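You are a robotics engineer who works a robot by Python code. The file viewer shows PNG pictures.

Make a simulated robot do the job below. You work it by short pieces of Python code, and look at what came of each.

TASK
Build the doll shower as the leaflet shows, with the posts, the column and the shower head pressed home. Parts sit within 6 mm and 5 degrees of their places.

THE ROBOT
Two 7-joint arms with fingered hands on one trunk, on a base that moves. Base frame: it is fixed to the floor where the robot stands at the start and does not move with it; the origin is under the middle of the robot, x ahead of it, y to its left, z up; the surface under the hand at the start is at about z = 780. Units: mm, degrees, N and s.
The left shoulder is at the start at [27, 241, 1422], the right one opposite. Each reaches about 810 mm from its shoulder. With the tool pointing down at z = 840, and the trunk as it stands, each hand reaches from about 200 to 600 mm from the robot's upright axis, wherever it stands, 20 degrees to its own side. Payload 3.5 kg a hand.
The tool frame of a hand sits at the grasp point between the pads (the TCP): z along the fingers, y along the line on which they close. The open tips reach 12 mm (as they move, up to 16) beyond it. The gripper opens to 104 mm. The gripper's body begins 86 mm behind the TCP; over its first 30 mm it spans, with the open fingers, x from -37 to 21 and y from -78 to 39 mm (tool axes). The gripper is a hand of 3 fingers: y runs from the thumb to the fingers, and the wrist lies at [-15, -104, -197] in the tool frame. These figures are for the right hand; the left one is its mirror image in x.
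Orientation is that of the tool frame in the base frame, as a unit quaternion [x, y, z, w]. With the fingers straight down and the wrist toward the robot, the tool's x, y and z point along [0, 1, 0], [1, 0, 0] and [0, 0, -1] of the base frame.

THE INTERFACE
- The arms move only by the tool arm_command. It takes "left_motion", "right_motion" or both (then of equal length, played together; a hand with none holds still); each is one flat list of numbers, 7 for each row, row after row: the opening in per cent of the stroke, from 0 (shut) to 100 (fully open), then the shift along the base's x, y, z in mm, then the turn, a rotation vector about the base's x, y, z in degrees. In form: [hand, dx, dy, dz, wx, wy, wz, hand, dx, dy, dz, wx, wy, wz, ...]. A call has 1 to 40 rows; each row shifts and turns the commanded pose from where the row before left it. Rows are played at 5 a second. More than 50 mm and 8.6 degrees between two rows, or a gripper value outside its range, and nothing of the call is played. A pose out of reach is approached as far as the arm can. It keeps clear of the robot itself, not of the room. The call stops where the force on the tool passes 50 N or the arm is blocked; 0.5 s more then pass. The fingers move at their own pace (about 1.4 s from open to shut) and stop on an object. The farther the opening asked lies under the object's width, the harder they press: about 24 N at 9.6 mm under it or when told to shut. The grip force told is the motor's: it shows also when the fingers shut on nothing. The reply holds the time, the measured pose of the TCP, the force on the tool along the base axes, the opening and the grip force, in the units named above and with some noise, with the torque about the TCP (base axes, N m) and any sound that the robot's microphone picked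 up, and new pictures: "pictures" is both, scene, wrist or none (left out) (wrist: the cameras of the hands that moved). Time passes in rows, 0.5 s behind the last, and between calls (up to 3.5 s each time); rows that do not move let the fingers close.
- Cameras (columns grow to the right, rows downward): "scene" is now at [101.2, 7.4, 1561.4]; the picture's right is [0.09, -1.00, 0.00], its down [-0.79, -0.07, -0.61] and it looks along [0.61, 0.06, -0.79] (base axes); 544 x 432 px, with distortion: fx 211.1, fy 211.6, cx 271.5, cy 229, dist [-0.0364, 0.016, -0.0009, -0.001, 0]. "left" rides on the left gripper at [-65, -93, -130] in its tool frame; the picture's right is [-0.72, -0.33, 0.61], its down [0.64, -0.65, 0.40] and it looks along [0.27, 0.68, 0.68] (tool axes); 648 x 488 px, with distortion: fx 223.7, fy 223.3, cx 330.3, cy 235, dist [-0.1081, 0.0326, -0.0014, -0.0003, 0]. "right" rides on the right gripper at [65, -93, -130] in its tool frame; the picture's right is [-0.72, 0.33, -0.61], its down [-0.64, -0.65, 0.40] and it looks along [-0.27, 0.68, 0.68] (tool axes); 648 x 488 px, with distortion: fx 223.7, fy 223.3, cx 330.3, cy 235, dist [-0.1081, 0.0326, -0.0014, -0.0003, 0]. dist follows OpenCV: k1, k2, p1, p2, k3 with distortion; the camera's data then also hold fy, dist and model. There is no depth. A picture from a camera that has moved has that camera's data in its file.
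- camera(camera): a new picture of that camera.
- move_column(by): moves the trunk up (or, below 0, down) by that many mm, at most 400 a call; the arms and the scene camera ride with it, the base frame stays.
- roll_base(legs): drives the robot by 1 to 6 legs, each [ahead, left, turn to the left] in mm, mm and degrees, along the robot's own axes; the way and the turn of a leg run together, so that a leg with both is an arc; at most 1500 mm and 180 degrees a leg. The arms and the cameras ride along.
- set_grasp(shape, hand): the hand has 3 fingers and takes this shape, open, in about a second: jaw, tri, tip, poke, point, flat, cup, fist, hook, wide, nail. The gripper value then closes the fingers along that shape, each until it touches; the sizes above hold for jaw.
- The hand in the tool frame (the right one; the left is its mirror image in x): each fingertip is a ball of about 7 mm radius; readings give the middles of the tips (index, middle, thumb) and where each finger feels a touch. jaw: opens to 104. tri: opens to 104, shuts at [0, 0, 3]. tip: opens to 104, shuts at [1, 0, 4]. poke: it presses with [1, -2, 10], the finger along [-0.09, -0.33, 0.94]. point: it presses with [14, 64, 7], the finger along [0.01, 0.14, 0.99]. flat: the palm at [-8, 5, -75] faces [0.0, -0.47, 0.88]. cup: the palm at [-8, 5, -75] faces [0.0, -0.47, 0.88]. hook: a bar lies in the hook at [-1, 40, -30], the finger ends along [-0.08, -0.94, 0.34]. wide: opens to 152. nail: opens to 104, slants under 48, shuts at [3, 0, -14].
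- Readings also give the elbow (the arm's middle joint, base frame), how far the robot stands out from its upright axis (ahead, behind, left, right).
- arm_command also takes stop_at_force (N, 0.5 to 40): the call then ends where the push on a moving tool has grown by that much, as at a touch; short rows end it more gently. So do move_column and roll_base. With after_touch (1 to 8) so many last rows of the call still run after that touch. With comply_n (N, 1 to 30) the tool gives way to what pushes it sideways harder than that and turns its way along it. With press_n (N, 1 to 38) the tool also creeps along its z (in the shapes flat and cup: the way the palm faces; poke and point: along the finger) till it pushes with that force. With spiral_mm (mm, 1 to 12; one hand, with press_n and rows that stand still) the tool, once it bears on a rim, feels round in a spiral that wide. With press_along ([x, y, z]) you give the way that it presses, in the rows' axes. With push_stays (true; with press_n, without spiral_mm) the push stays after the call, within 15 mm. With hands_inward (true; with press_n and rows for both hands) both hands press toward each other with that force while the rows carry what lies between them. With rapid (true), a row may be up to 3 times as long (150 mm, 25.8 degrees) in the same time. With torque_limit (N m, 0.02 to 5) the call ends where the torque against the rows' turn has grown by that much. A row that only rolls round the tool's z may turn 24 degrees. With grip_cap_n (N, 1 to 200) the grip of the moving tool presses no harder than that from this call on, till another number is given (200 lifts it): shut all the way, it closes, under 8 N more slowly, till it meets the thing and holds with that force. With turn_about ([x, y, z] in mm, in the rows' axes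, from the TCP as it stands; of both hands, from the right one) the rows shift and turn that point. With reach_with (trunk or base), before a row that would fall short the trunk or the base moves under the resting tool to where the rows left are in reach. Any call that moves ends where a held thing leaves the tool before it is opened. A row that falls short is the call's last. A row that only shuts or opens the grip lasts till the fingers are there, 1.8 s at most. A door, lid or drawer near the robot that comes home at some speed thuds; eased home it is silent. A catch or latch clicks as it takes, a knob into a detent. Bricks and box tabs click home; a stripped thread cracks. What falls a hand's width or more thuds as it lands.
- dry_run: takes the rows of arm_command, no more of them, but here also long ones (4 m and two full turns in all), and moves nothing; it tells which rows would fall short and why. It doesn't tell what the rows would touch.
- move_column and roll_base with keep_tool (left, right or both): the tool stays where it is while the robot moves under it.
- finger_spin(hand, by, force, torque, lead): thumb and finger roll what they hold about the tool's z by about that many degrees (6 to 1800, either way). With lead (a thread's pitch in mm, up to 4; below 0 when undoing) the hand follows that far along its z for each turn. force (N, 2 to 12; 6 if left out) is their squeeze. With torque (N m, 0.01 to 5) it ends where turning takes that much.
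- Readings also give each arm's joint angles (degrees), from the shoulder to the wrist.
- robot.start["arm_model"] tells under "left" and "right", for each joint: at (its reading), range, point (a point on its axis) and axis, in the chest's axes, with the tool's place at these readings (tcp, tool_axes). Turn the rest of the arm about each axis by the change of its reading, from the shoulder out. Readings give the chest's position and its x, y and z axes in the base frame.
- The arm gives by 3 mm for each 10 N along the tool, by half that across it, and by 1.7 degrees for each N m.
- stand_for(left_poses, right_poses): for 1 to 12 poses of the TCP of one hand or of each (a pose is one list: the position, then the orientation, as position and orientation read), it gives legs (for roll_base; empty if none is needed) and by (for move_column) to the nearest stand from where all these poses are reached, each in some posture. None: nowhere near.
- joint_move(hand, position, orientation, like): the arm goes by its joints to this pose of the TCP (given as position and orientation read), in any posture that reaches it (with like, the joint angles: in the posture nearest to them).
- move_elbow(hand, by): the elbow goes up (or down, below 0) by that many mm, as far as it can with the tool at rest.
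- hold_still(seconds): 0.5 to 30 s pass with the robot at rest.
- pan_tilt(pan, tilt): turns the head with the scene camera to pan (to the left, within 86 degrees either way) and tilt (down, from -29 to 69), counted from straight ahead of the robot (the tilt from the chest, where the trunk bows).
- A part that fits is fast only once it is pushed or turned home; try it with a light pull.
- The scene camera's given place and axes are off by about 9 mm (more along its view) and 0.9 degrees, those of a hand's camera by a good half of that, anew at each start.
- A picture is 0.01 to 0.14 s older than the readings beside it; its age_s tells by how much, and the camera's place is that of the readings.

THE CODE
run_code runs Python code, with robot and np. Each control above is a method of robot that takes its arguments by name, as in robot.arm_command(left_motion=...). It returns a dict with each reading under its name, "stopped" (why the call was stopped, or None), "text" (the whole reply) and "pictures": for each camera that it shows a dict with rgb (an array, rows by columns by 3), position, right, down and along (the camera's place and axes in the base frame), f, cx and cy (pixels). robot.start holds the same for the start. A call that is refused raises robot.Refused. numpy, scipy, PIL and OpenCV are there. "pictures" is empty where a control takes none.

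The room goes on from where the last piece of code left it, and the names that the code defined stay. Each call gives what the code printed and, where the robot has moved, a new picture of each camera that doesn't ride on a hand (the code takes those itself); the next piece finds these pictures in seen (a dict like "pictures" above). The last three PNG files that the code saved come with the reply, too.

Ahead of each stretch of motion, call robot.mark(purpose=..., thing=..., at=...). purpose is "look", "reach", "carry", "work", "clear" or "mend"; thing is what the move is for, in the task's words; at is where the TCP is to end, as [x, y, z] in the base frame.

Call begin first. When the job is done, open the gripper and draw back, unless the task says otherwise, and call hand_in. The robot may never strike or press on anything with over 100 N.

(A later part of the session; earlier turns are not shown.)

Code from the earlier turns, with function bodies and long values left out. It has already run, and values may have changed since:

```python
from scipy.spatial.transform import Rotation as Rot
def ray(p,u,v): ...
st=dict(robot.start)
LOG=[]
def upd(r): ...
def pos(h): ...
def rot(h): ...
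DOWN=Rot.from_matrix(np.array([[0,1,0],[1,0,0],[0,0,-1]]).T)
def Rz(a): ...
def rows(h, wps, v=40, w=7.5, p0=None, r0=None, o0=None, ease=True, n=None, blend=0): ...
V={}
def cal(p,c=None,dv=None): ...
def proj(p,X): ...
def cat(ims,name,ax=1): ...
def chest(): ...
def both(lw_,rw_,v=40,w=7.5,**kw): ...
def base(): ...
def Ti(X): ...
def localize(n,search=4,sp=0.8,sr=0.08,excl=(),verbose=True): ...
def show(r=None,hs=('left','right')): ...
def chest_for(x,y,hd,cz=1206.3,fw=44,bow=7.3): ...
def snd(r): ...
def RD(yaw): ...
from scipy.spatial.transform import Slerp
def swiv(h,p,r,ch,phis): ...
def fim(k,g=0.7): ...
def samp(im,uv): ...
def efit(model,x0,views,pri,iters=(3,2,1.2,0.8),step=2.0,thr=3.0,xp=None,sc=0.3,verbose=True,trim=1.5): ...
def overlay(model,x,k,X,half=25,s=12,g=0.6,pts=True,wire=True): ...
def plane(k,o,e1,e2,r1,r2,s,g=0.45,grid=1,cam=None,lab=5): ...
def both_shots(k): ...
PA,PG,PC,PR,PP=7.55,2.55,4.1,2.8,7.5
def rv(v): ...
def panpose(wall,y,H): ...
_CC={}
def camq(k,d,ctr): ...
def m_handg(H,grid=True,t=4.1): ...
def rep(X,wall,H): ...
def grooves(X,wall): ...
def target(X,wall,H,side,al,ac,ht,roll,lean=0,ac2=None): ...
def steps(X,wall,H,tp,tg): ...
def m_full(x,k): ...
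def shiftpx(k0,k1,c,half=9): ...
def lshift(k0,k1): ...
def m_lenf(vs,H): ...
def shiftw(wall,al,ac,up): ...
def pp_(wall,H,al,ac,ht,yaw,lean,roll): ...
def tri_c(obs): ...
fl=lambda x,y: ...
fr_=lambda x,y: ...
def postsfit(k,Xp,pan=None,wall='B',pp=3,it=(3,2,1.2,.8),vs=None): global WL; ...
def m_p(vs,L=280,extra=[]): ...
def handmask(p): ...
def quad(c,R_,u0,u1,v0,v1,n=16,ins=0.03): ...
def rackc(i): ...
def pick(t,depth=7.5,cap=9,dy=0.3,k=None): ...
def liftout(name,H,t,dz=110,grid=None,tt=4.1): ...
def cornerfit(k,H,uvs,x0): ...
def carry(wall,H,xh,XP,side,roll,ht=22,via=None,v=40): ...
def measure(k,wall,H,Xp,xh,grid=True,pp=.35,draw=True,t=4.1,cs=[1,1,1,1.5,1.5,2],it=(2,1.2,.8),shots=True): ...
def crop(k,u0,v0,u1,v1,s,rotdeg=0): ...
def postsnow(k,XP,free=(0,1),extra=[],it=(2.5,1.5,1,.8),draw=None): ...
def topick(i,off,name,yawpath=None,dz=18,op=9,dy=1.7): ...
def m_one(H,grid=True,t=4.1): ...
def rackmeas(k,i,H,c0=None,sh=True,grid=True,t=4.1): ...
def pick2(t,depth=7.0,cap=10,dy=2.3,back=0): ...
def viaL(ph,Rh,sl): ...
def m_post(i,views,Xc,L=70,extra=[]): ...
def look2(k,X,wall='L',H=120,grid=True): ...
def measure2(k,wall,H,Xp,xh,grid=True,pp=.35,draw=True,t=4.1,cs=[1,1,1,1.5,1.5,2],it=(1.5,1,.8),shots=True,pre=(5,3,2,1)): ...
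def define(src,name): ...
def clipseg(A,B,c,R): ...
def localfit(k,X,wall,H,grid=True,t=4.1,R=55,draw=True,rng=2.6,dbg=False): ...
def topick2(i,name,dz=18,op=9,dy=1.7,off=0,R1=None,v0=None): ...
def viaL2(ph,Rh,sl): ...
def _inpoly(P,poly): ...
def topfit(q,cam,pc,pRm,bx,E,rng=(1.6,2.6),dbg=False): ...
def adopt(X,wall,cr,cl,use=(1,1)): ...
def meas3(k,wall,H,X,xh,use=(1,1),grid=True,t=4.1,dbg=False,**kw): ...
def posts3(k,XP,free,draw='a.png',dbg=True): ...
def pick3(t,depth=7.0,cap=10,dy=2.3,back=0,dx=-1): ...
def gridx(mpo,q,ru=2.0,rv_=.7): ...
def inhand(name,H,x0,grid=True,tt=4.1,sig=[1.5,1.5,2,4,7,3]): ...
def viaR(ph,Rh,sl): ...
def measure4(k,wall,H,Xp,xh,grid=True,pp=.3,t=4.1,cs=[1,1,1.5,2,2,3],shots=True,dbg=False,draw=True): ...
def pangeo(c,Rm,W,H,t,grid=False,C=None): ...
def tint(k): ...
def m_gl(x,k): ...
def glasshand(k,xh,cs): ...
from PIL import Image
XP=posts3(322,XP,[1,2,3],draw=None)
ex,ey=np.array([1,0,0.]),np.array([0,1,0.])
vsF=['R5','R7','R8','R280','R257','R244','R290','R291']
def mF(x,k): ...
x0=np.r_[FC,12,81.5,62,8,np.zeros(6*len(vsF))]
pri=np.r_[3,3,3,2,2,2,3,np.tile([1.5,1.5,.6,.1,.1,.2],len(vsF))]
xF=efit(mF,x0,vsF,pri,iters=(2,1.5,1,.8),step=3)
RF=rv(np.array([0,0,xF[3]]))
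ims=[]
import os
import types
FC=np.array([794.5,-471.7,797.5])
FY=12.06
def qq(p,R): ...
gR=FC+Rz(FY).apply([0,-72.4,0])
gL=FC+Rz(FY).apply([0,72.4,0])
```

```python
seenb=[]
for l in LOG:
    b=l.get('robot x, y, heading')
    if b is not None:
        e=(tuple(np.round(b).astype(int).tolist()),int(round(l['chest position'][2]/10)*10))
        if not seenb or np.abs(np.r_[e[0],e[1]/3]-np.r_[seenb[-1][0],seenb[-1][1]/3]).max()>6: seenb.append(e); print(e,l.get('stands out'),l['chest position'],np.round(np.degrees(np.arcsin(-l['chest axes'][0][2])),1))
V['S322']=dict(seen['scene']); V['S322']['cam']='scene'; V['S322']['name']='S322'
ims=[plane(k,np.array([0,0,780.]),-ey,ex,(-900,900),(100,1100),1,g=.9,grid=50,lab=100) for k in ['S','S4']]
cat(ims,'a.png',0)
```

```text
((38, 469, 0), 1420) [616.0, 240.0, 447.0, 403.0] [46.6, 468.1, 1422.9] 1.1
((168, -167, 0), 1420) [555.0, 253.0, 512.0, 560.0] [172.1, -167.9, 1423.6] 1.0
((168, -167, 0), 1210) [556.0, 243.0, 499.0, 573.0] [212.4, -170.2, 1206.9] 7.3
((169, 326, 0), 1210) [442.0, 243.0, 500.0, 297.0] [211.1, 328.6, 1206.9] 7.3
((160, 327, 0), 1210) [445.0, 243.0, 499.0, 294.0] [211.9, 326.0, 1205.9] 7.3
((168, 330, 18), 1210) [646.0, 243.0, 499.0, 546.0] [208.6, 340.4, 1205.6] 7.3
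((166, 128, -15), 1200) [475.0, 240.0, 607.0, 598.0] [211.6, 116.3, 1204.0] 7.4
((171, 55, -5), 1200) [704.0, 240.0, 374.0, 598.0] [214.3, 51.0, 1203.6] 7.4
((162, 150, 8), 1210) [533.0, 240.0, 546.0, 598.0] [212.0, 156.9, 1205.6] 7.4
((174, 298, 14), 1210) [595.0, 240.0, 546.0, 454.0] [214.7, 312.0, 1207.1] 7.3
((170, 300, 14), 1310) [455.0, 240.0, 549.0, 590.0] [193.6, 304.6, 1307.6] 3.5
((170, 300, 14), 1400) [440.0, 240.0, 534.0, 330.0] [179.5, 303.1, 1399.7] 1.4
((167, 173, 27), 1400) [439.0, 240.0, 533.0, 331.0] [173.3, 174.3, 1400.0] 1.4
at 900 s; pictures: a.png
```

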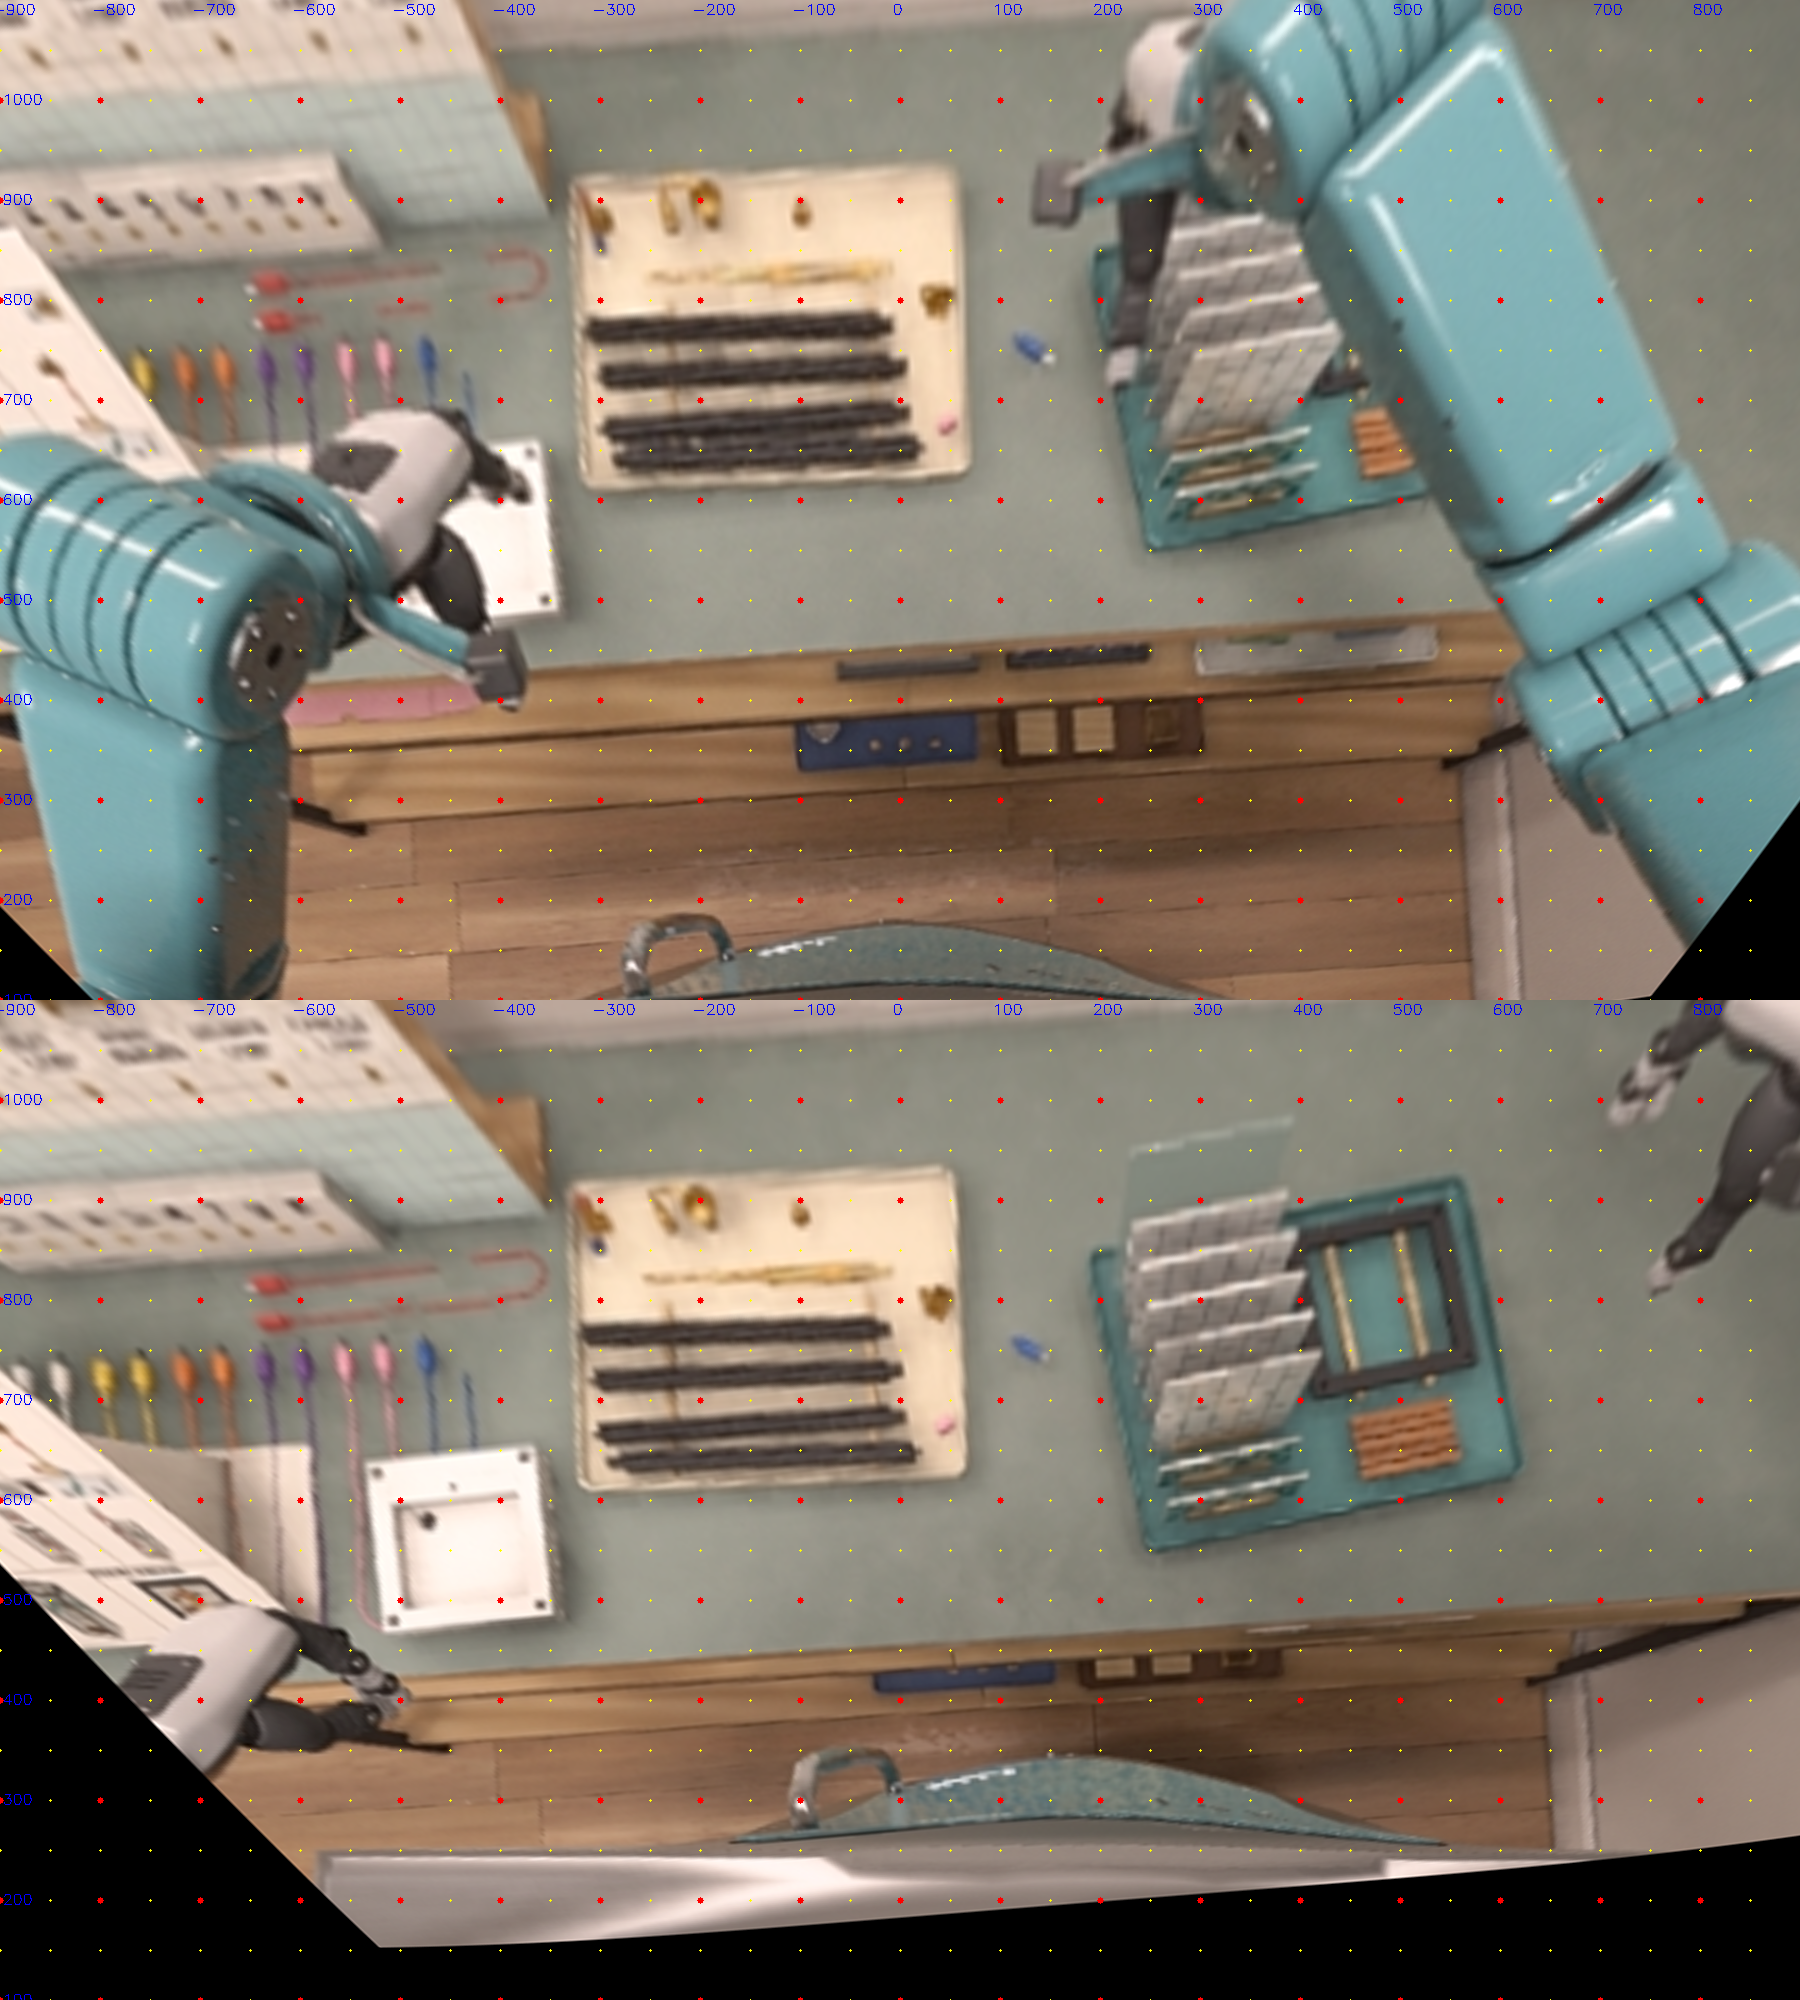

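```python
for h in ('left','right'):
    out={}
    for l in LOG:
        w=l.get(h+'_grip_width'); 
        if w is None or not 10<w<36: continue
        key=(l.get(h+'_shape'),int(round(w/2)*2),int(round(l[h+'_finger_force']/4)*4))
        out.setdefault(key,[]).append(l[h+'_fingertips'])
    for k in sorted(out): print(h,k,len(out[k]),np.round(np.median(out[k],0),1).tolist())
def chz2(x,y,hd,cz):
    fw=np.interp(cz,[1000,1100,1206,1308,1423,1661],[103,72,44,22.5,7.2,0]); bw=np.interp(cz,[1000,1100,1206,1308,1423,1661],[19,12.5,7.3,3.46,1.07,0])
    return chest_for(x,y,hd,cz,fw,bw)
gR=FC+Rz(FY).apply([0,-72.4,0]); gL=FC+Rz(FY).apply([0,72.4,0])
for b in [(205,-480,3),(205,-520,6),(210,-570,12),(205,-420,0)]:
  for cz in (1206,1150,1100):
    ch=chz2(*b,cz); o=[]
    for h,g,y in (('right',gR,FY+90),('left',gL,FY-90)):
        s=swiv(h,g,RD(y),ch,(60,)); o.append(None if s is None else (np.round(s[0][0]).astype(int).tolist(),int(s[0][2][2])))
    print(b,cz,o)
```

```text
left ('nail', 24, 8) 1 [[-1.9, 19.5, -13.6], [8.4, -3.9, -56.6], [-1.0, -21.0, -16.1]]
left ('nail', 26, 4) 4 [[-1.5, 19.9, -13.6], [9.4, -3.2, -58.6], [-2.0, -21.0, -15.2]]
left ('nail', 26, 8) 5 [[-1.9, 19.3, -13.6], [9.4, -3.2, -58.6], [-1.8, -21.2, -15.1]]
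left ('tip', 10, 4) 3 [[-0.7, 11.3, 2.8], [8.5, -3.8, -58.6], [-1.9, -11.7, 3.1]]
left ('tip', 12, 0) 1 [[0.1, 14.4, 4.1], [9.1, -3.7, -48.0], [-0.2, -14.1, 3.2]]
left ('tip', 12, 4) 1 [[-0.7, 11.3, 2.8], [8.5, -3.8, -58.6], [-0.5, -12.6, 1.6]]
left ('tip', 22, 0) 1 [[0.5, 14.5, 2.4], [7.5, -4.1, -47.9], [0.1, -16.2, 2.8]]
left ('tip', 28, 0) 1 [[0.3, 19.5, 3.2], [8.7, -5.3, -50.2], [-0.1, -20.1, 1.8]]
left ('tip', 28, 8) 1 [[-0.4, 20.5, 4.6], [9.4, -3.6, -58.3], [-0.9, -18.6, 2.3]]
left ('tip', 30, 4) 1 [[0.3, 19.2, 3.6], [9.4, -3.7, -48.6], [-0.8, -24.1, 3.2]]
left ('tri', 10, 0) 1 [[-8.9, 13.3, 2.6], [8.9, 8.9, 0.9], [-0.7, -5.3, 1.2]]
left ('tri', 20, 0) 1 [[-8.2, 17.9, 4.0], [9.5, 17.5, 3.6], [0.3, -18.1, 2.8]]
left ('tri', 22, 0) 2 [[-8.3, 19.0, 4.2], [9.2, 18.8, 4.2], [-0.1, -18.6, 3.2]]
left ('tri', 24, 0) 347 [[-8.9, 19.9, 4.4], [9.4, 20.1, 3.0], [0.0, -19.8, 2.8]]
left ('tri', 26, 0) 1 [[-9.1, 19.2, 4.9], [9.6, 19.8, 3.5], [-0.1, -20.6, 2.2]]
left ('tri', 32, 0) 1 [[-8.9, 23.3, 4.0], [8.8, 23.0, 4.5], [0.0, -23.9, 3.1]]
right ('jaw', 10, 0) 5 [[6.7, 12.1, 4.3], [-11.2, 11.9, 4.4], [-0.6, -12.4, 2.5]]
right ('jaw', 10, 8) 3 [[5.7, 11.0, 3.7], [-11.3, 12.4, 3.9], [-0.2, -13.3, 2.3]]
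right ('jaw', 10, 12) 10 [[6.0, 11.5, 3.6], [-10.4, 11.2, 4.2], [0.2, -13.5, 2.8]]
right ('jaw', 10, 24) 11 [[4.7, 11.5, 3.4], [-11.1, 12.1, 3.4], [1.1, -11.2, 1.8]]
right ('jaw', 12, 0) 13 [[6.2, 13.0, 3.9], [-11.2, 12.9, 4.1], [-0.1, -13.5, 2.8]]
right ('jaw', 12, 8) 3 [[7.8, 10.3, 3.9], [-11.3, 12.4, 3.9], [-0.2, -13.3, 2.3]]
right ('jaw', 12, 12) 8 [[5.4, 11.6, 2.9], [-11.1, 12.5, 2.8], [-0.6, -13.3, 3.4]]
right ('jaw', 12, 24) 1 [[2.7, 11.1, 2.9], [-11.3, 11.6, 2.0], [-0.2, -13.6, 3.5]]
right ('jaw', 14, 0) 1 [[5.5, 14.1, 4.3], [-11.0, 13.2, 3.5], [0.4, -14.1, 2.6]]
right ('jaw', 16, 0) 2 [[5.7, 14.1, 3.1], [-10.7, 14.9, 4.8], [-0.4, -16.5, 3.9]]
right ('jaw', 18, 0) 2 [[5.8, 15.6, 3.6], [-11.1, 16.0, 3.6], [-0.2, -17.2, 3.1]]
right ('jaw', 20, 0) 5 [[6.2, 17.3, 4.5], [-11.4, 16.8, 4.0], [-0.1, -17.8, 3.1]]
right ('jaw', 22, 0) 7 [[6.0, 17.7, 3.8], [-10.9, 17.7, 4.2], [-0.4, -18.8, 3.0]]
right ('jaw', 24, 0) 3 [[6.2, 18.8, 3.9], [-11.0, 18.0, 4.0], [0.1, -20.4, 3.4]]
right ('jaw', 26, 0) 1 [[6.0, 21.0, 3.6], [-11.7, 19.4, 4.0], [-0.5, -21.3, 3.0]]
right ('jaw', 28, 0) 9 [[5.7, 20.9, 3.8], [-11.4, 21.6, 4.0], [-0.5, -22.7, 3.3]]
right ('jaw', 32, 0) 4 [[5.7, 24.3, 3.7], [-10.1, 23.9, 3.8], [0.2, -25.3, 2.8]]
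right ('jaw', 34, 0) 4 [[6.1, 23.7, 3.8], [-11.2, 24.2, 3.6], [0.1, -25.7, 2.8]]
right ('jaw', 36, 0) 1 [[5.8, 26.5, 4.3], [-10.9, 25.8, 4.4], [0.0, -26.9, 2.8]]
right ('nail', 14, 0) 1 [[3.7, 12.8, -14.2], [-8.2, -3.0, -57.4], [3.1, -14.3, -14.9]]
right ('nail', 14, 4) 5 [[2.8, 14.1, -14.0], [-9.4, -3.1, -53.9], [1.4, -15.4, -14.8]]
right ('nail', 16, 0) 5 [[3.1, 16.1, -13.3], [-8.6, -4.0, -47.2], [1.7, -15.5, -14.6]]
right ('nail', 16, 4) 2 [[2.7, 14.2, -14.0], [-8.2, -3.6, -52.8], [1.8, -15.0, -15.8]]
right ('nail', 18, 0) 21 [[2.6, 15.8, -13.4], [-8.7, -3.8, -47.0], [2.3, -16.7, -14.6]]
right ('nail', 20, 0) 10 [[3.1, 17.2, -13.2], [-8.9, -3.8, -46.4], [3.0, -17.8, -14.9]]
right ('nail', 22, 0) 2 [[2.8, 18.2, -13.6], [-9.3, -4.4, -46.8], [2.1, -19.4, -14.8]]
right ('nail', 24, 0) 1 [[2.1, 18.0, -14.3], [-9.3, -4.2, -47.7], [1.8, -18.7, -15.7]]
right ('nail', 26, 0) 2 [[2.6, 20.3, -14.2], [-8.4, -4.4, -47.4], [1.5, -21.2, -15.5]]
right ('nail', 28, 0) 2 [[1.8, 20.4, -14.1], [-9.3, -4.4, -46.9], [1.5, -22.5, -13.6]]
right ('nail', 32, 0) 1 [[1.8, 22.9, -13.7], [-8.9, -3.7, -47.4], [2.4, -24.1, -14.7]]
right ('tip', 10, 4) 1 [[1.8, 12.0, 4.1], [-8.4, -2.4, -58.3], [0.4, -10.9, 1.8]]
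right ('tip', 10, 8) 2 [[1.0, 11.6, 3.4], [-8.4, -2.4, -58.3], [0.4, -10.9, 1.8]]
right ('tip', 14, 0) 1 [[0.2, 14.6, 4.4], [-8.4, -2.4, -58.3], [0.7, -12.1, 3.4]]
right ('tip', 16, 8) 4 [[1.0, 13.3, 4.8], [-8.4, -1.9, -59.3], [-0.4, -15.3, 3.1]]
right ('tip', 18, 0) 1 [[0.8, 15.1, 4.0], [-8.1, -5.2, -48.8], [-0.6, -14.3, 2.7]]
right ('tip', 18, 4) 1 [[-0.6, 14.4, 3.9], [-8.9, -4.3, -53.6], [-0.6, -16.1, 2.1]]
right ('tip', 20, 0) 2 [[2.0, 18.2, 3.9], [-8.4, -3.3, -46.3], [0.0, -18.9, 3.4]]
right ('tip', 22, 0) 1 [[-0.4, 18.6, 4.0], [-8.8, -2.9, -47.2], [-0.2, -19.8, 3.3]]
right ('tip', 24, 0) 3 [[1.0, 17.5, 4.2], [-8.8, -3.6, -46.7], [0.1, -18.4, 2.8]]
right ('tip', 28, 0) 1 [[-0.4, 21.1, 3.6], [-8.8, -2.9, -47.2], [-0.9, -21.5, 3.6]]
right ('tip', 30, 0) 1 [[0.8, 20.7, 4.0], [-9.5, -3.6, -48.0], [0.0, -22.6, 2.9]]
right ('tip', 32, 0) 3 [[0.5, 22.8, 3.7], [-8.5, -4.0, -47.5], [0.0, -22.6, 2.9]]
(205, -480, 3) 1206 [None, ([65, 10, -62, 44, 86, -60, -63], 1055)]
(205, -480, 3) 1150 [([78, 8, -60, 29, 94, -79, -87], 1045), ([69, 16, -60, 62, 82, -66, -50], 1004)]
(205, -480, 3) 1100 [([80, 15, -59, 49, 93, -82, -74], 995), ([73, 20, -58, 72, 81, -71, -41], 965)]
(205, -520, 6) 1206 [None, ([67, 8, -62, 36, 90, -63, -71], 1064)]
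(205, -520, 6) 1150 [([76, 10, -60, 36, 93, -76, -81], 1037), ([70, 16, -60, 57, 85, -68, -56], 1010)]
(205, -520, 6) 1100 [([79, 16, -59, 53, 92, -80, -69], 990), ([74, 20, -58, 68, 84, -72, -48], 970)]
(210, -570, 12) 1206 [None, None]
(210, -570, 12) 1150 [([72, 16, -59, 49, 90, -73, -70], 1021), ([73, 10, -61, 45, 89, -70, -67], 1024)]
(210, -570, 12) 1100 [([76, 21, -58, 62, 90, -77, -60], 980), ([77, 15, -59, 59, 87, -75, -57], 981)]
(205, -420, 0) 1206 [None, ([65, 7, -64, 45, 83, -57, -56], 1053)]
(205, -420, 0) 1150 [None, ([69, 14, -61, 63, 78, -63, -43], 1002)]
(205, -420, 0) 1100 [([81, 16, -59, 44, 95, -86, -81], 1002), ([73, 17, -59, 73, 77, -69, -35], 962)]
at 900 s; pictures: none, as the robot has not moved
```

```python
b=base(); print(b, pos('left'), np.round((rot('left')*DOWN.inv()).as_euler('ZYX',degrees=True),1))
def pair(c,yaw,half=72.4,Rt=None):
    Rt=Rz(yaw) if Rt is None else Rt
    return {'right':(np.array(c)+Rt.apply([0,-half,0]),Rt*RD(90)),'left':(np.array(c)+Rt.apply([0,half,0]),Rt*RD(-90))}
c0=np.r_[b[:2]+Rz(b[2]).apply([480,0,0])[:2],1170]; P0=pair(c0,b[2]+3)
sl=Slerp([0,1],Rot.concatenate([rot('left'),P0['left'][1]]))
lw=[(pos('left')*.8+P0['left'][0]*.2+[0,0,30],sl(.3),28),(P0['left'][0],P0['left'][1],32)]
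rw=[(P0['right'][0],P0['right'][1],32)]
n=max(len(rows('left',lw,35,7)),len(rows('right',rw,35,7)))//7
ml=rows('left',lw,35,7,n=n); mr=rows('right',rw,35,7,n=n); print(n)
print(robot.dry_run(left_motion=ml,right_motion=mr)['text'][:600])
ch=chest()
for h in P0: print(h,np.round(P0[h][0]),np.round(Ti(P0[h][0])),[np.round(s[0]).astype(int).tolist() for s in swiv(h,*P0[h],ch,(45,65))])
print(np.round(np.array(mr).reshape(-1,7)[:3],1))
```

```text
[167.1 172.5  27.1] [ 626.8   573.48 1102.33] [-56.1 -29.8   6. ]
6
every row is in reach
left fingertips at the last pose, as now bent (base frame): [[560.0, 432.0, 1168.0], [576.0, 441.0, 1168.0], [548.0, 471.0, 1169.0]]
right fingertips at the last pose, as now bent (base frame): [[620.0, 337.0, 1167.0], [634.0, 346.0, 1167.0], [638.0, 318.0, 1168.0]]
right [ 631.  329. 1170.] [  68. -102.  367.] [[60, 19, -43, 79, 80, -91, -48], [71, 26, -63, 79, 95, -78, -47]]
left [ 558.  454. 1170.] [  8.  30. 367.] [[58, 21, -42, 86, 77, -89, -39], [69, 29, -62, 86, 91, -75, -38]]
[[13.1  7.5 -2.2  5.4 -0.7 -0.2  2.5]
 [17.3 14.9 -4.3 10.7 -1.4 -0.4  5. ]
 [21.5 14.9 -4.3 10.7 -1.4 -0.4  5. ]]
at 900 s; pictures: scene
```

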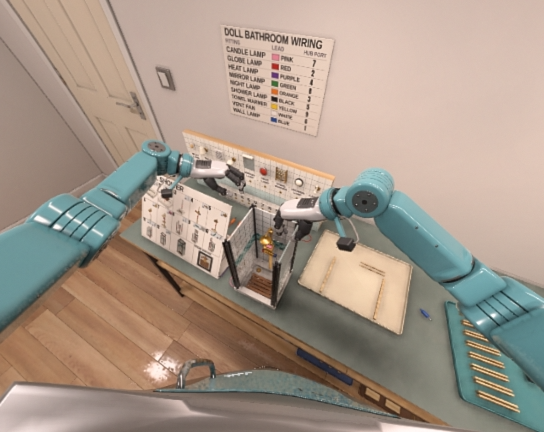

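```python
robot.mark(purpose='reach',thing='top frame',at=list(map(float,gR)))
r=both(lw,rw,v=28,w=5.5); print(r['stopped'],snd(r))
both_shots(323)
for q in ['R323','L323']: localize(q); _CC.pop(q,None)
Image.fromarray(np.hstack([V['R323']['rgb'],V['L323']['rgb']])).resize((1944,732),Image.LANCZOS).save('b.png')
```

```text
t 902.0 stopped None
left [ 556.6  454.9 1171.2] rv [  0.25  -0.25 -60.09] F [0.3, 0.3, -0.2] M [0.02, 0.0, -0.01] w 33.3 gf 0.0 J [65.9, 28.3, -56.8, 86.5, 88.1, -78.0, -38.1]
right [ 630.3  328.8 1170.7] rv [ -0.1    0.1  120.49] F [0.5, 0.2, 0.1] M [-0.01, -0.01, -0.04] w 31.8 gf 0.1 J [63.7, 21.4, -49.4, 78.5, 85.1, -86.6, -47.6]
None []
loc R323 64 med 0.11 [ 0.12  0.16  0.53 -0.07  0.11 -0.03] sd [0.45 0.5  0.38]
loc L323 85 med 0.13 [ 0.04 -0.6  -0.21  0.02  0.06 -0.07] sd [0.3  0.24 0.19]
    Xn=efit(m,X0,vs,np.r_[np.ravel([[2,2,.2,min(1.5,PYAW[i]*4)] if i in free else [0]*4 for i in range(4)]),[0]*6,[.7,.7,.7,.05,.05,.05]+[.2,.2,.2,.03,.03,.03]],iters=it,step=1.5,trim=1.0)
    P_=Xn[:16].reshape(4,4); print('posts',np.round(P_,2).tolist(),'gaps back %.1f left %.1f right %.1f front %.1f'%(144+P_[0,1]-P_[1,1],144+P_[0,0]-P_[2,0],144+P_[1,0]-P_[3,0],144+P_[2,1]-P_[3,1]))
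    if draw: cat([np.hstack([overlay(m,Xn,q,T(*PUV[i],287),18,12,0.55,True) for i in free]) for q in vs],draw,0)
    return Xn

at 902 s; pictures: scene, b.png
```

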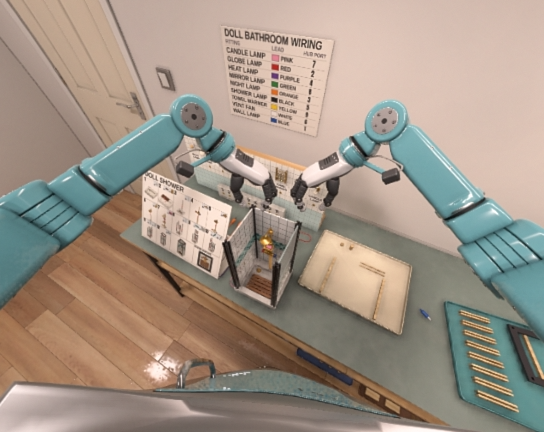

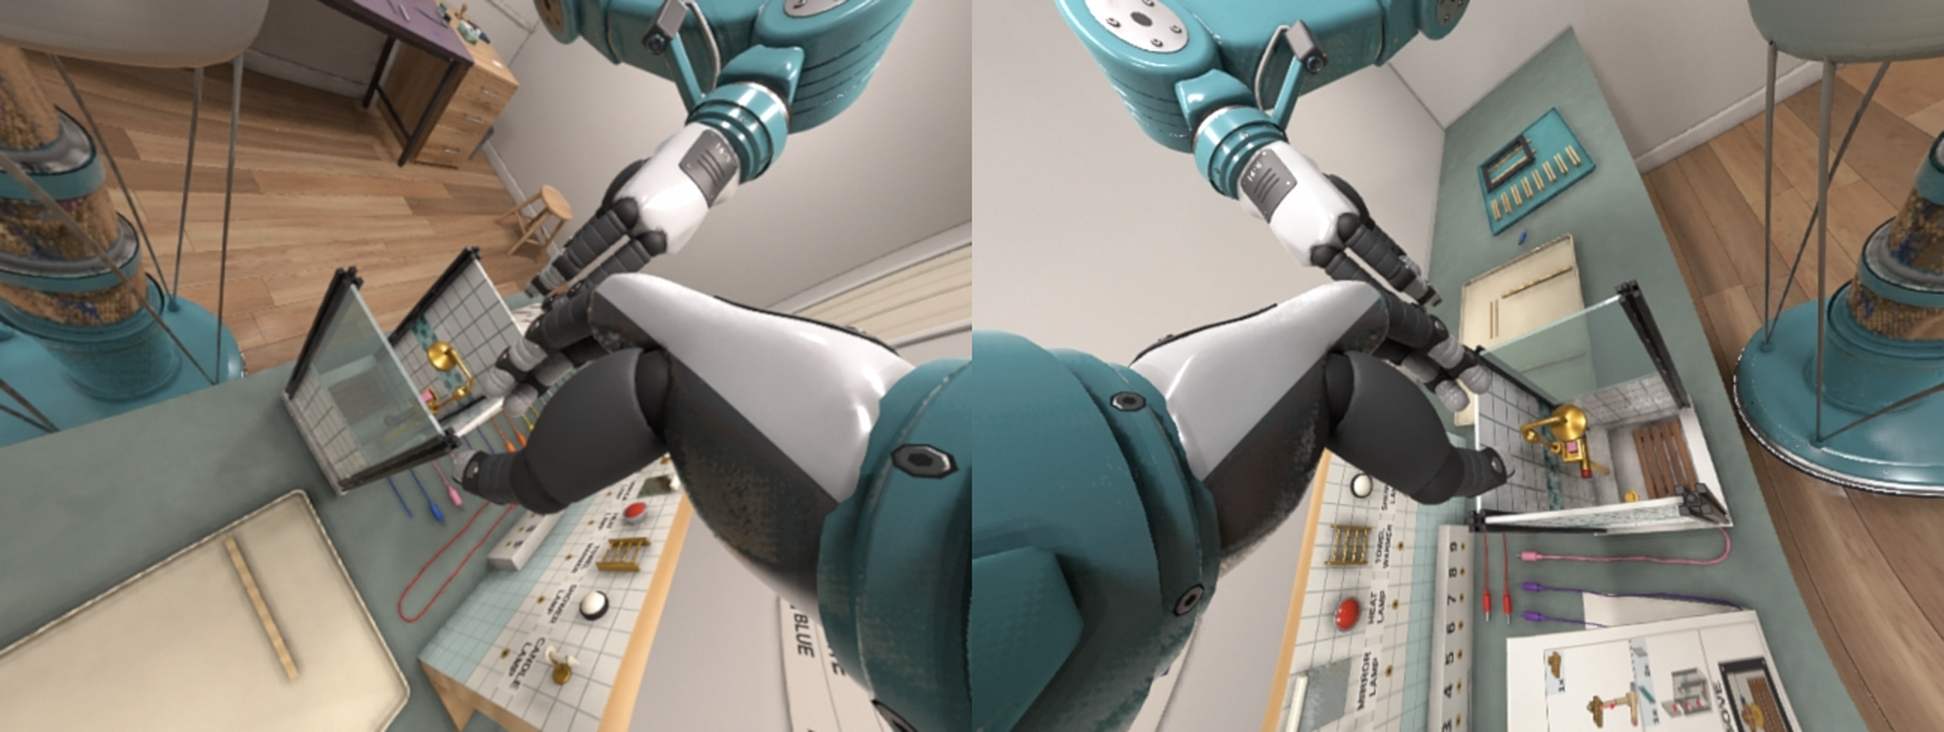

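```python
define('''
def postsN(vs,P0,skip=(),it=(1.5,1.2,1,.8),draw='a.png',L=40,cp=[.6,.6,.5,.05,.05,.05],extra=None,ctr=None):
    def m(x,q):
        j=vs.index(q); cam=camq(q,x[16+6*j:22+6*j],CTR); C=cam['position']; A=[];B=[];pol=[];bx=[] if extra is None else list(extra(q))
        for i in range(4):
            a,b,b_=postgeo2(*postpose(i,x[4*i:4*i+4]),C,L); bx+=b_
            if (q,i) not in skip: A.append(a);B.append(b);pol+=[0]*len(a)
        return cam,np.vstack(A),np.vstack(B),pol,bx
    x0=np.r_[np.ravel(P0)[:16],np.zeros(6*len(vs))]; xp=x0.copy(); xp[2:16:4]=0
    x=efit(m,x0,vs,np.r_[np.tile([2,2,.15,1.5],4),np.tile(cp,len(vs))],iters=it,step=1.2,trim=.9,xp=xp)
    P_=x[:16].reshape(4,4); print('posts',np.round(P_,2).tolist(),'gaps back %.1f left %.1f right %.1f front %.1f'%(144+P_[0,1]-P_[1,1],144+P_[0,0]-P_[2,0],144+P_[1,0]-P_[3,0],144+P_[2,1]-P_[3,1])); print(np.round(x[16:].reshape(-1,6),2).tolist())
    if draw:
        rows_=[]
        for q in vs:
            r_=[]
            for i in range(4):
                pc=postpose(i,x[4*i:4*i+4])[0]; hf=int(np.clip(224*17/np.linalg.norm(pc-m(x,q)[0]['position']),12,44)); r_.append(cv2.resize(overlay(m,x,q,pc+[0,0,2],hf,220/hf,.5,True),(440,440)))
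            rows_.append(np.hstack(r_))
        cat(rows_,draw,0)
    return x,m
''','postsN')
vs=['R322','L322','R323','L323']
xN,mN=postsN(vs,XP[:16],skip=[('R322',0),('R323',0),('L323',1)])
```

```text
R322 n206 mad0.15 L322 n317 mad0.15 R323 n117 mad0.14 L323 n141 mad0.19
posts [[0.14, 0.78, 0.06, 1.79], [0.29, -1.04, 0.04, -2.08], [-0.83, 0.26, -0.01, -3.42], [-0.62, -1.92, 0.02, 0.29]] gaps back 145.8 left 145.0 right 144.9 front 146.2
[[-0.1, 0.07, -0.32, 0.02, -0.0, 0.03], [0.23, -0.28, -0.36, -0.02, -0.02, -0.04], [0.42, 0.16, -0.37, 0.0, 0.01, 0.01], [0.31, 0.51, -0.24, 0.0, -0.0, -0.0]]
at 902 s; pictures: a.png
```

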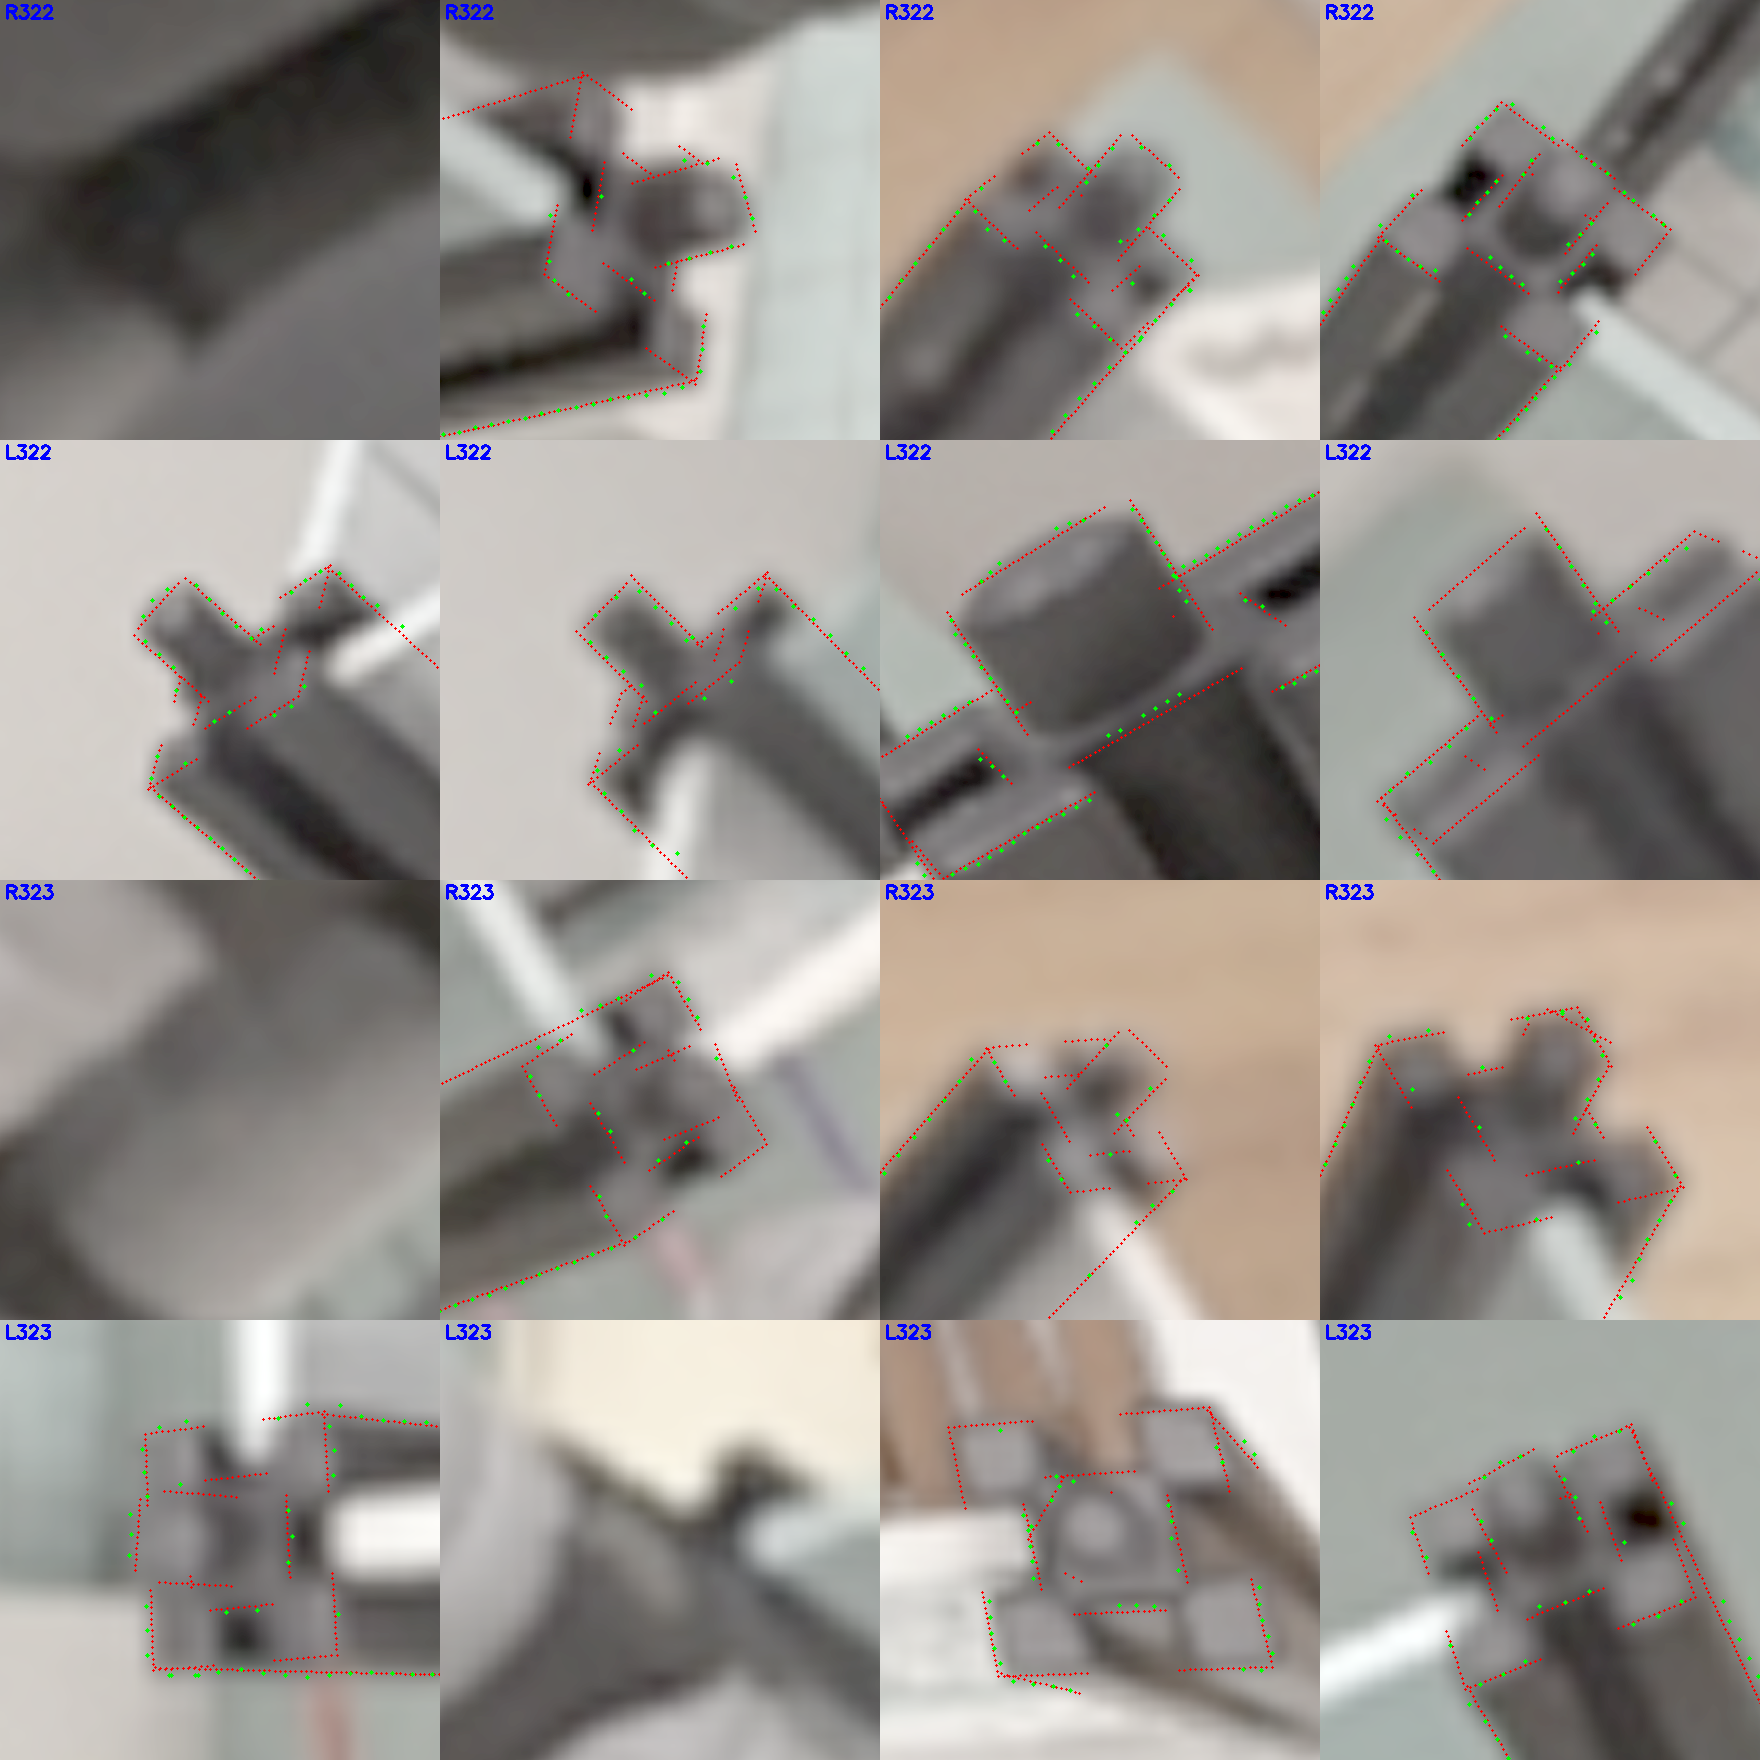

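```python
PP0=xN[:16].copy()
b=base(); Rb=Rz(-b[2])
def raydist(k,u,v):
    c=cal(k); o=Rb.apply(np.array(c['position'])-[b[0],b[1],0]); d=Rb.apply(ray(c,u,v)); t=-(o[:2]@d[:2])/(d[:2]@d[:2]); return np.round(o+d*t),round(float(np.linalg.norm((o+d*t)[:2])))
for k,u,v in [('R323',266/1.5,8/1.5),('R323',252/1.5,48/1.5),('L323',(1750-972)/1.5,8/1.5),('L323',(1760-972)/1.5,38/1.5),('R323',244/1.5,360/1.5),('L323',(1735-972)/1.5,375/1.5)]: print(k,raydist(k,u,v))
def tri2(k1,p1,k2,p2):
    A=np.zeros((3,3));y=np.zeros(3)
    for k,p in ((k1,p1),(k2,p2)):
        c=cal(k); d=ray(c,*p); d/=np.linalg.norm(d); M=np.eye(3)-np.outer(d,d); A+=M;y+=M@np.array(c['position'])
    return np.round(Rb.apply(np.linalg.solve(A,y)-[b[0],b[1],0]))
print(tri2('R323',(198/1.5,67/1.5),'L323',((1772-972)/1.5,42/1.5)),tri2('R323',(238/1.5,57/1.5),'L323',((1830-972)/1.5,62/1.5)))
print(tri2('R323',(238/1.5,57/1.5),'L323',((1772-972)/1.5,42/1.5)),tri2('R323',(198/1.5,67/1.5),'L323',((1830-972)/1.5,62/1.5)))
print(st['stands out'])
```

```text
R323 (array([ 142.,  135., 1117.]), 196)
R323 (array([ 134.,  132., 1079.]), 188)
L323 (array([ 141., -127., 1106.]), 190)
L323 (array([ 134., -125., 1078.]), 183)
R323 (array([174., 142., 371.]), 224)
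L323 (array([ 183., -135.,  303.]), 227)
[ 239.  -11. 1156.] [ 235.   19. 1152.]
[ 250.    3. 1168.] [ 221.    6. 1136.]
[560.0, 240.0, 440.0, 408.0]
at 902 s; pictures: none, as the robot has not moved
```

```python
define('''
def legsto(wps):
    b=base().copy(); out=[]
    for x,y,hd in wps:
        d=Rz(-b[2]).apply([x-b[0],y-b[1],0])[:2]; t=hd-b[2]
        if abs(t)<0.7: t=0
        if t!=0:
            a=np.radians(t); A=np.array([[np.sin(a)/a,-(1-np.cos(a))/a],[(1-np.cos(a))/a,np.sin(a)/a]]); d=np.linalg.solve(A,d)
        out.append([float(d[0]),float(d[1]),float(t)]); b=np.array([x,y,b[2]+t])
    return out
''','legsto')
lg=legsto([(165,-90,9),(212,-555,9)]); print(lg)
r=upd(robot.roll_base(legs=lg)); print(base(),r['stopped'],snd(r)); show(); print(st['stands out'])
both_shots(324)
Image.fromarray(np.hstack([V['R324']['rgb'],V['L324']['rgb']])).resize((1944,732),Image.LANCZOS).save('b.png')
```

```text
[[-83.67896076434003, -249.96888769926775, -18.1], [-26.320674235735883, -466.6274982336299, 0.0]]
[ 206.5 -554.     8.6] None []
t 906.6 stopped None
left [ 665.9 -404.9 1171.6] rv [  0.09  -0.09 -78.07] F [-0.4, -0.4, 0.3] M [0.01, 0.02, 0.03] w 33.3 gf 0.0 J [66.0, 28.2, -56.8, 86.3, 88.2, -78.1, -38.1]
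right [ 696.7 -547.  1170.6] rv [ -0.09   0.09 102.29] F [0.3, -0.2, -0.3] M [-0.01, 0.0, 0.01] w 31.9 gf 0.1 J [63.8, 21.4, -49.3, 78.6, 85.1, -86.5, -47.5]
[559.0, 240.0, 439.0, 408.0]
at 907 s; pictures: scene, b.png
```

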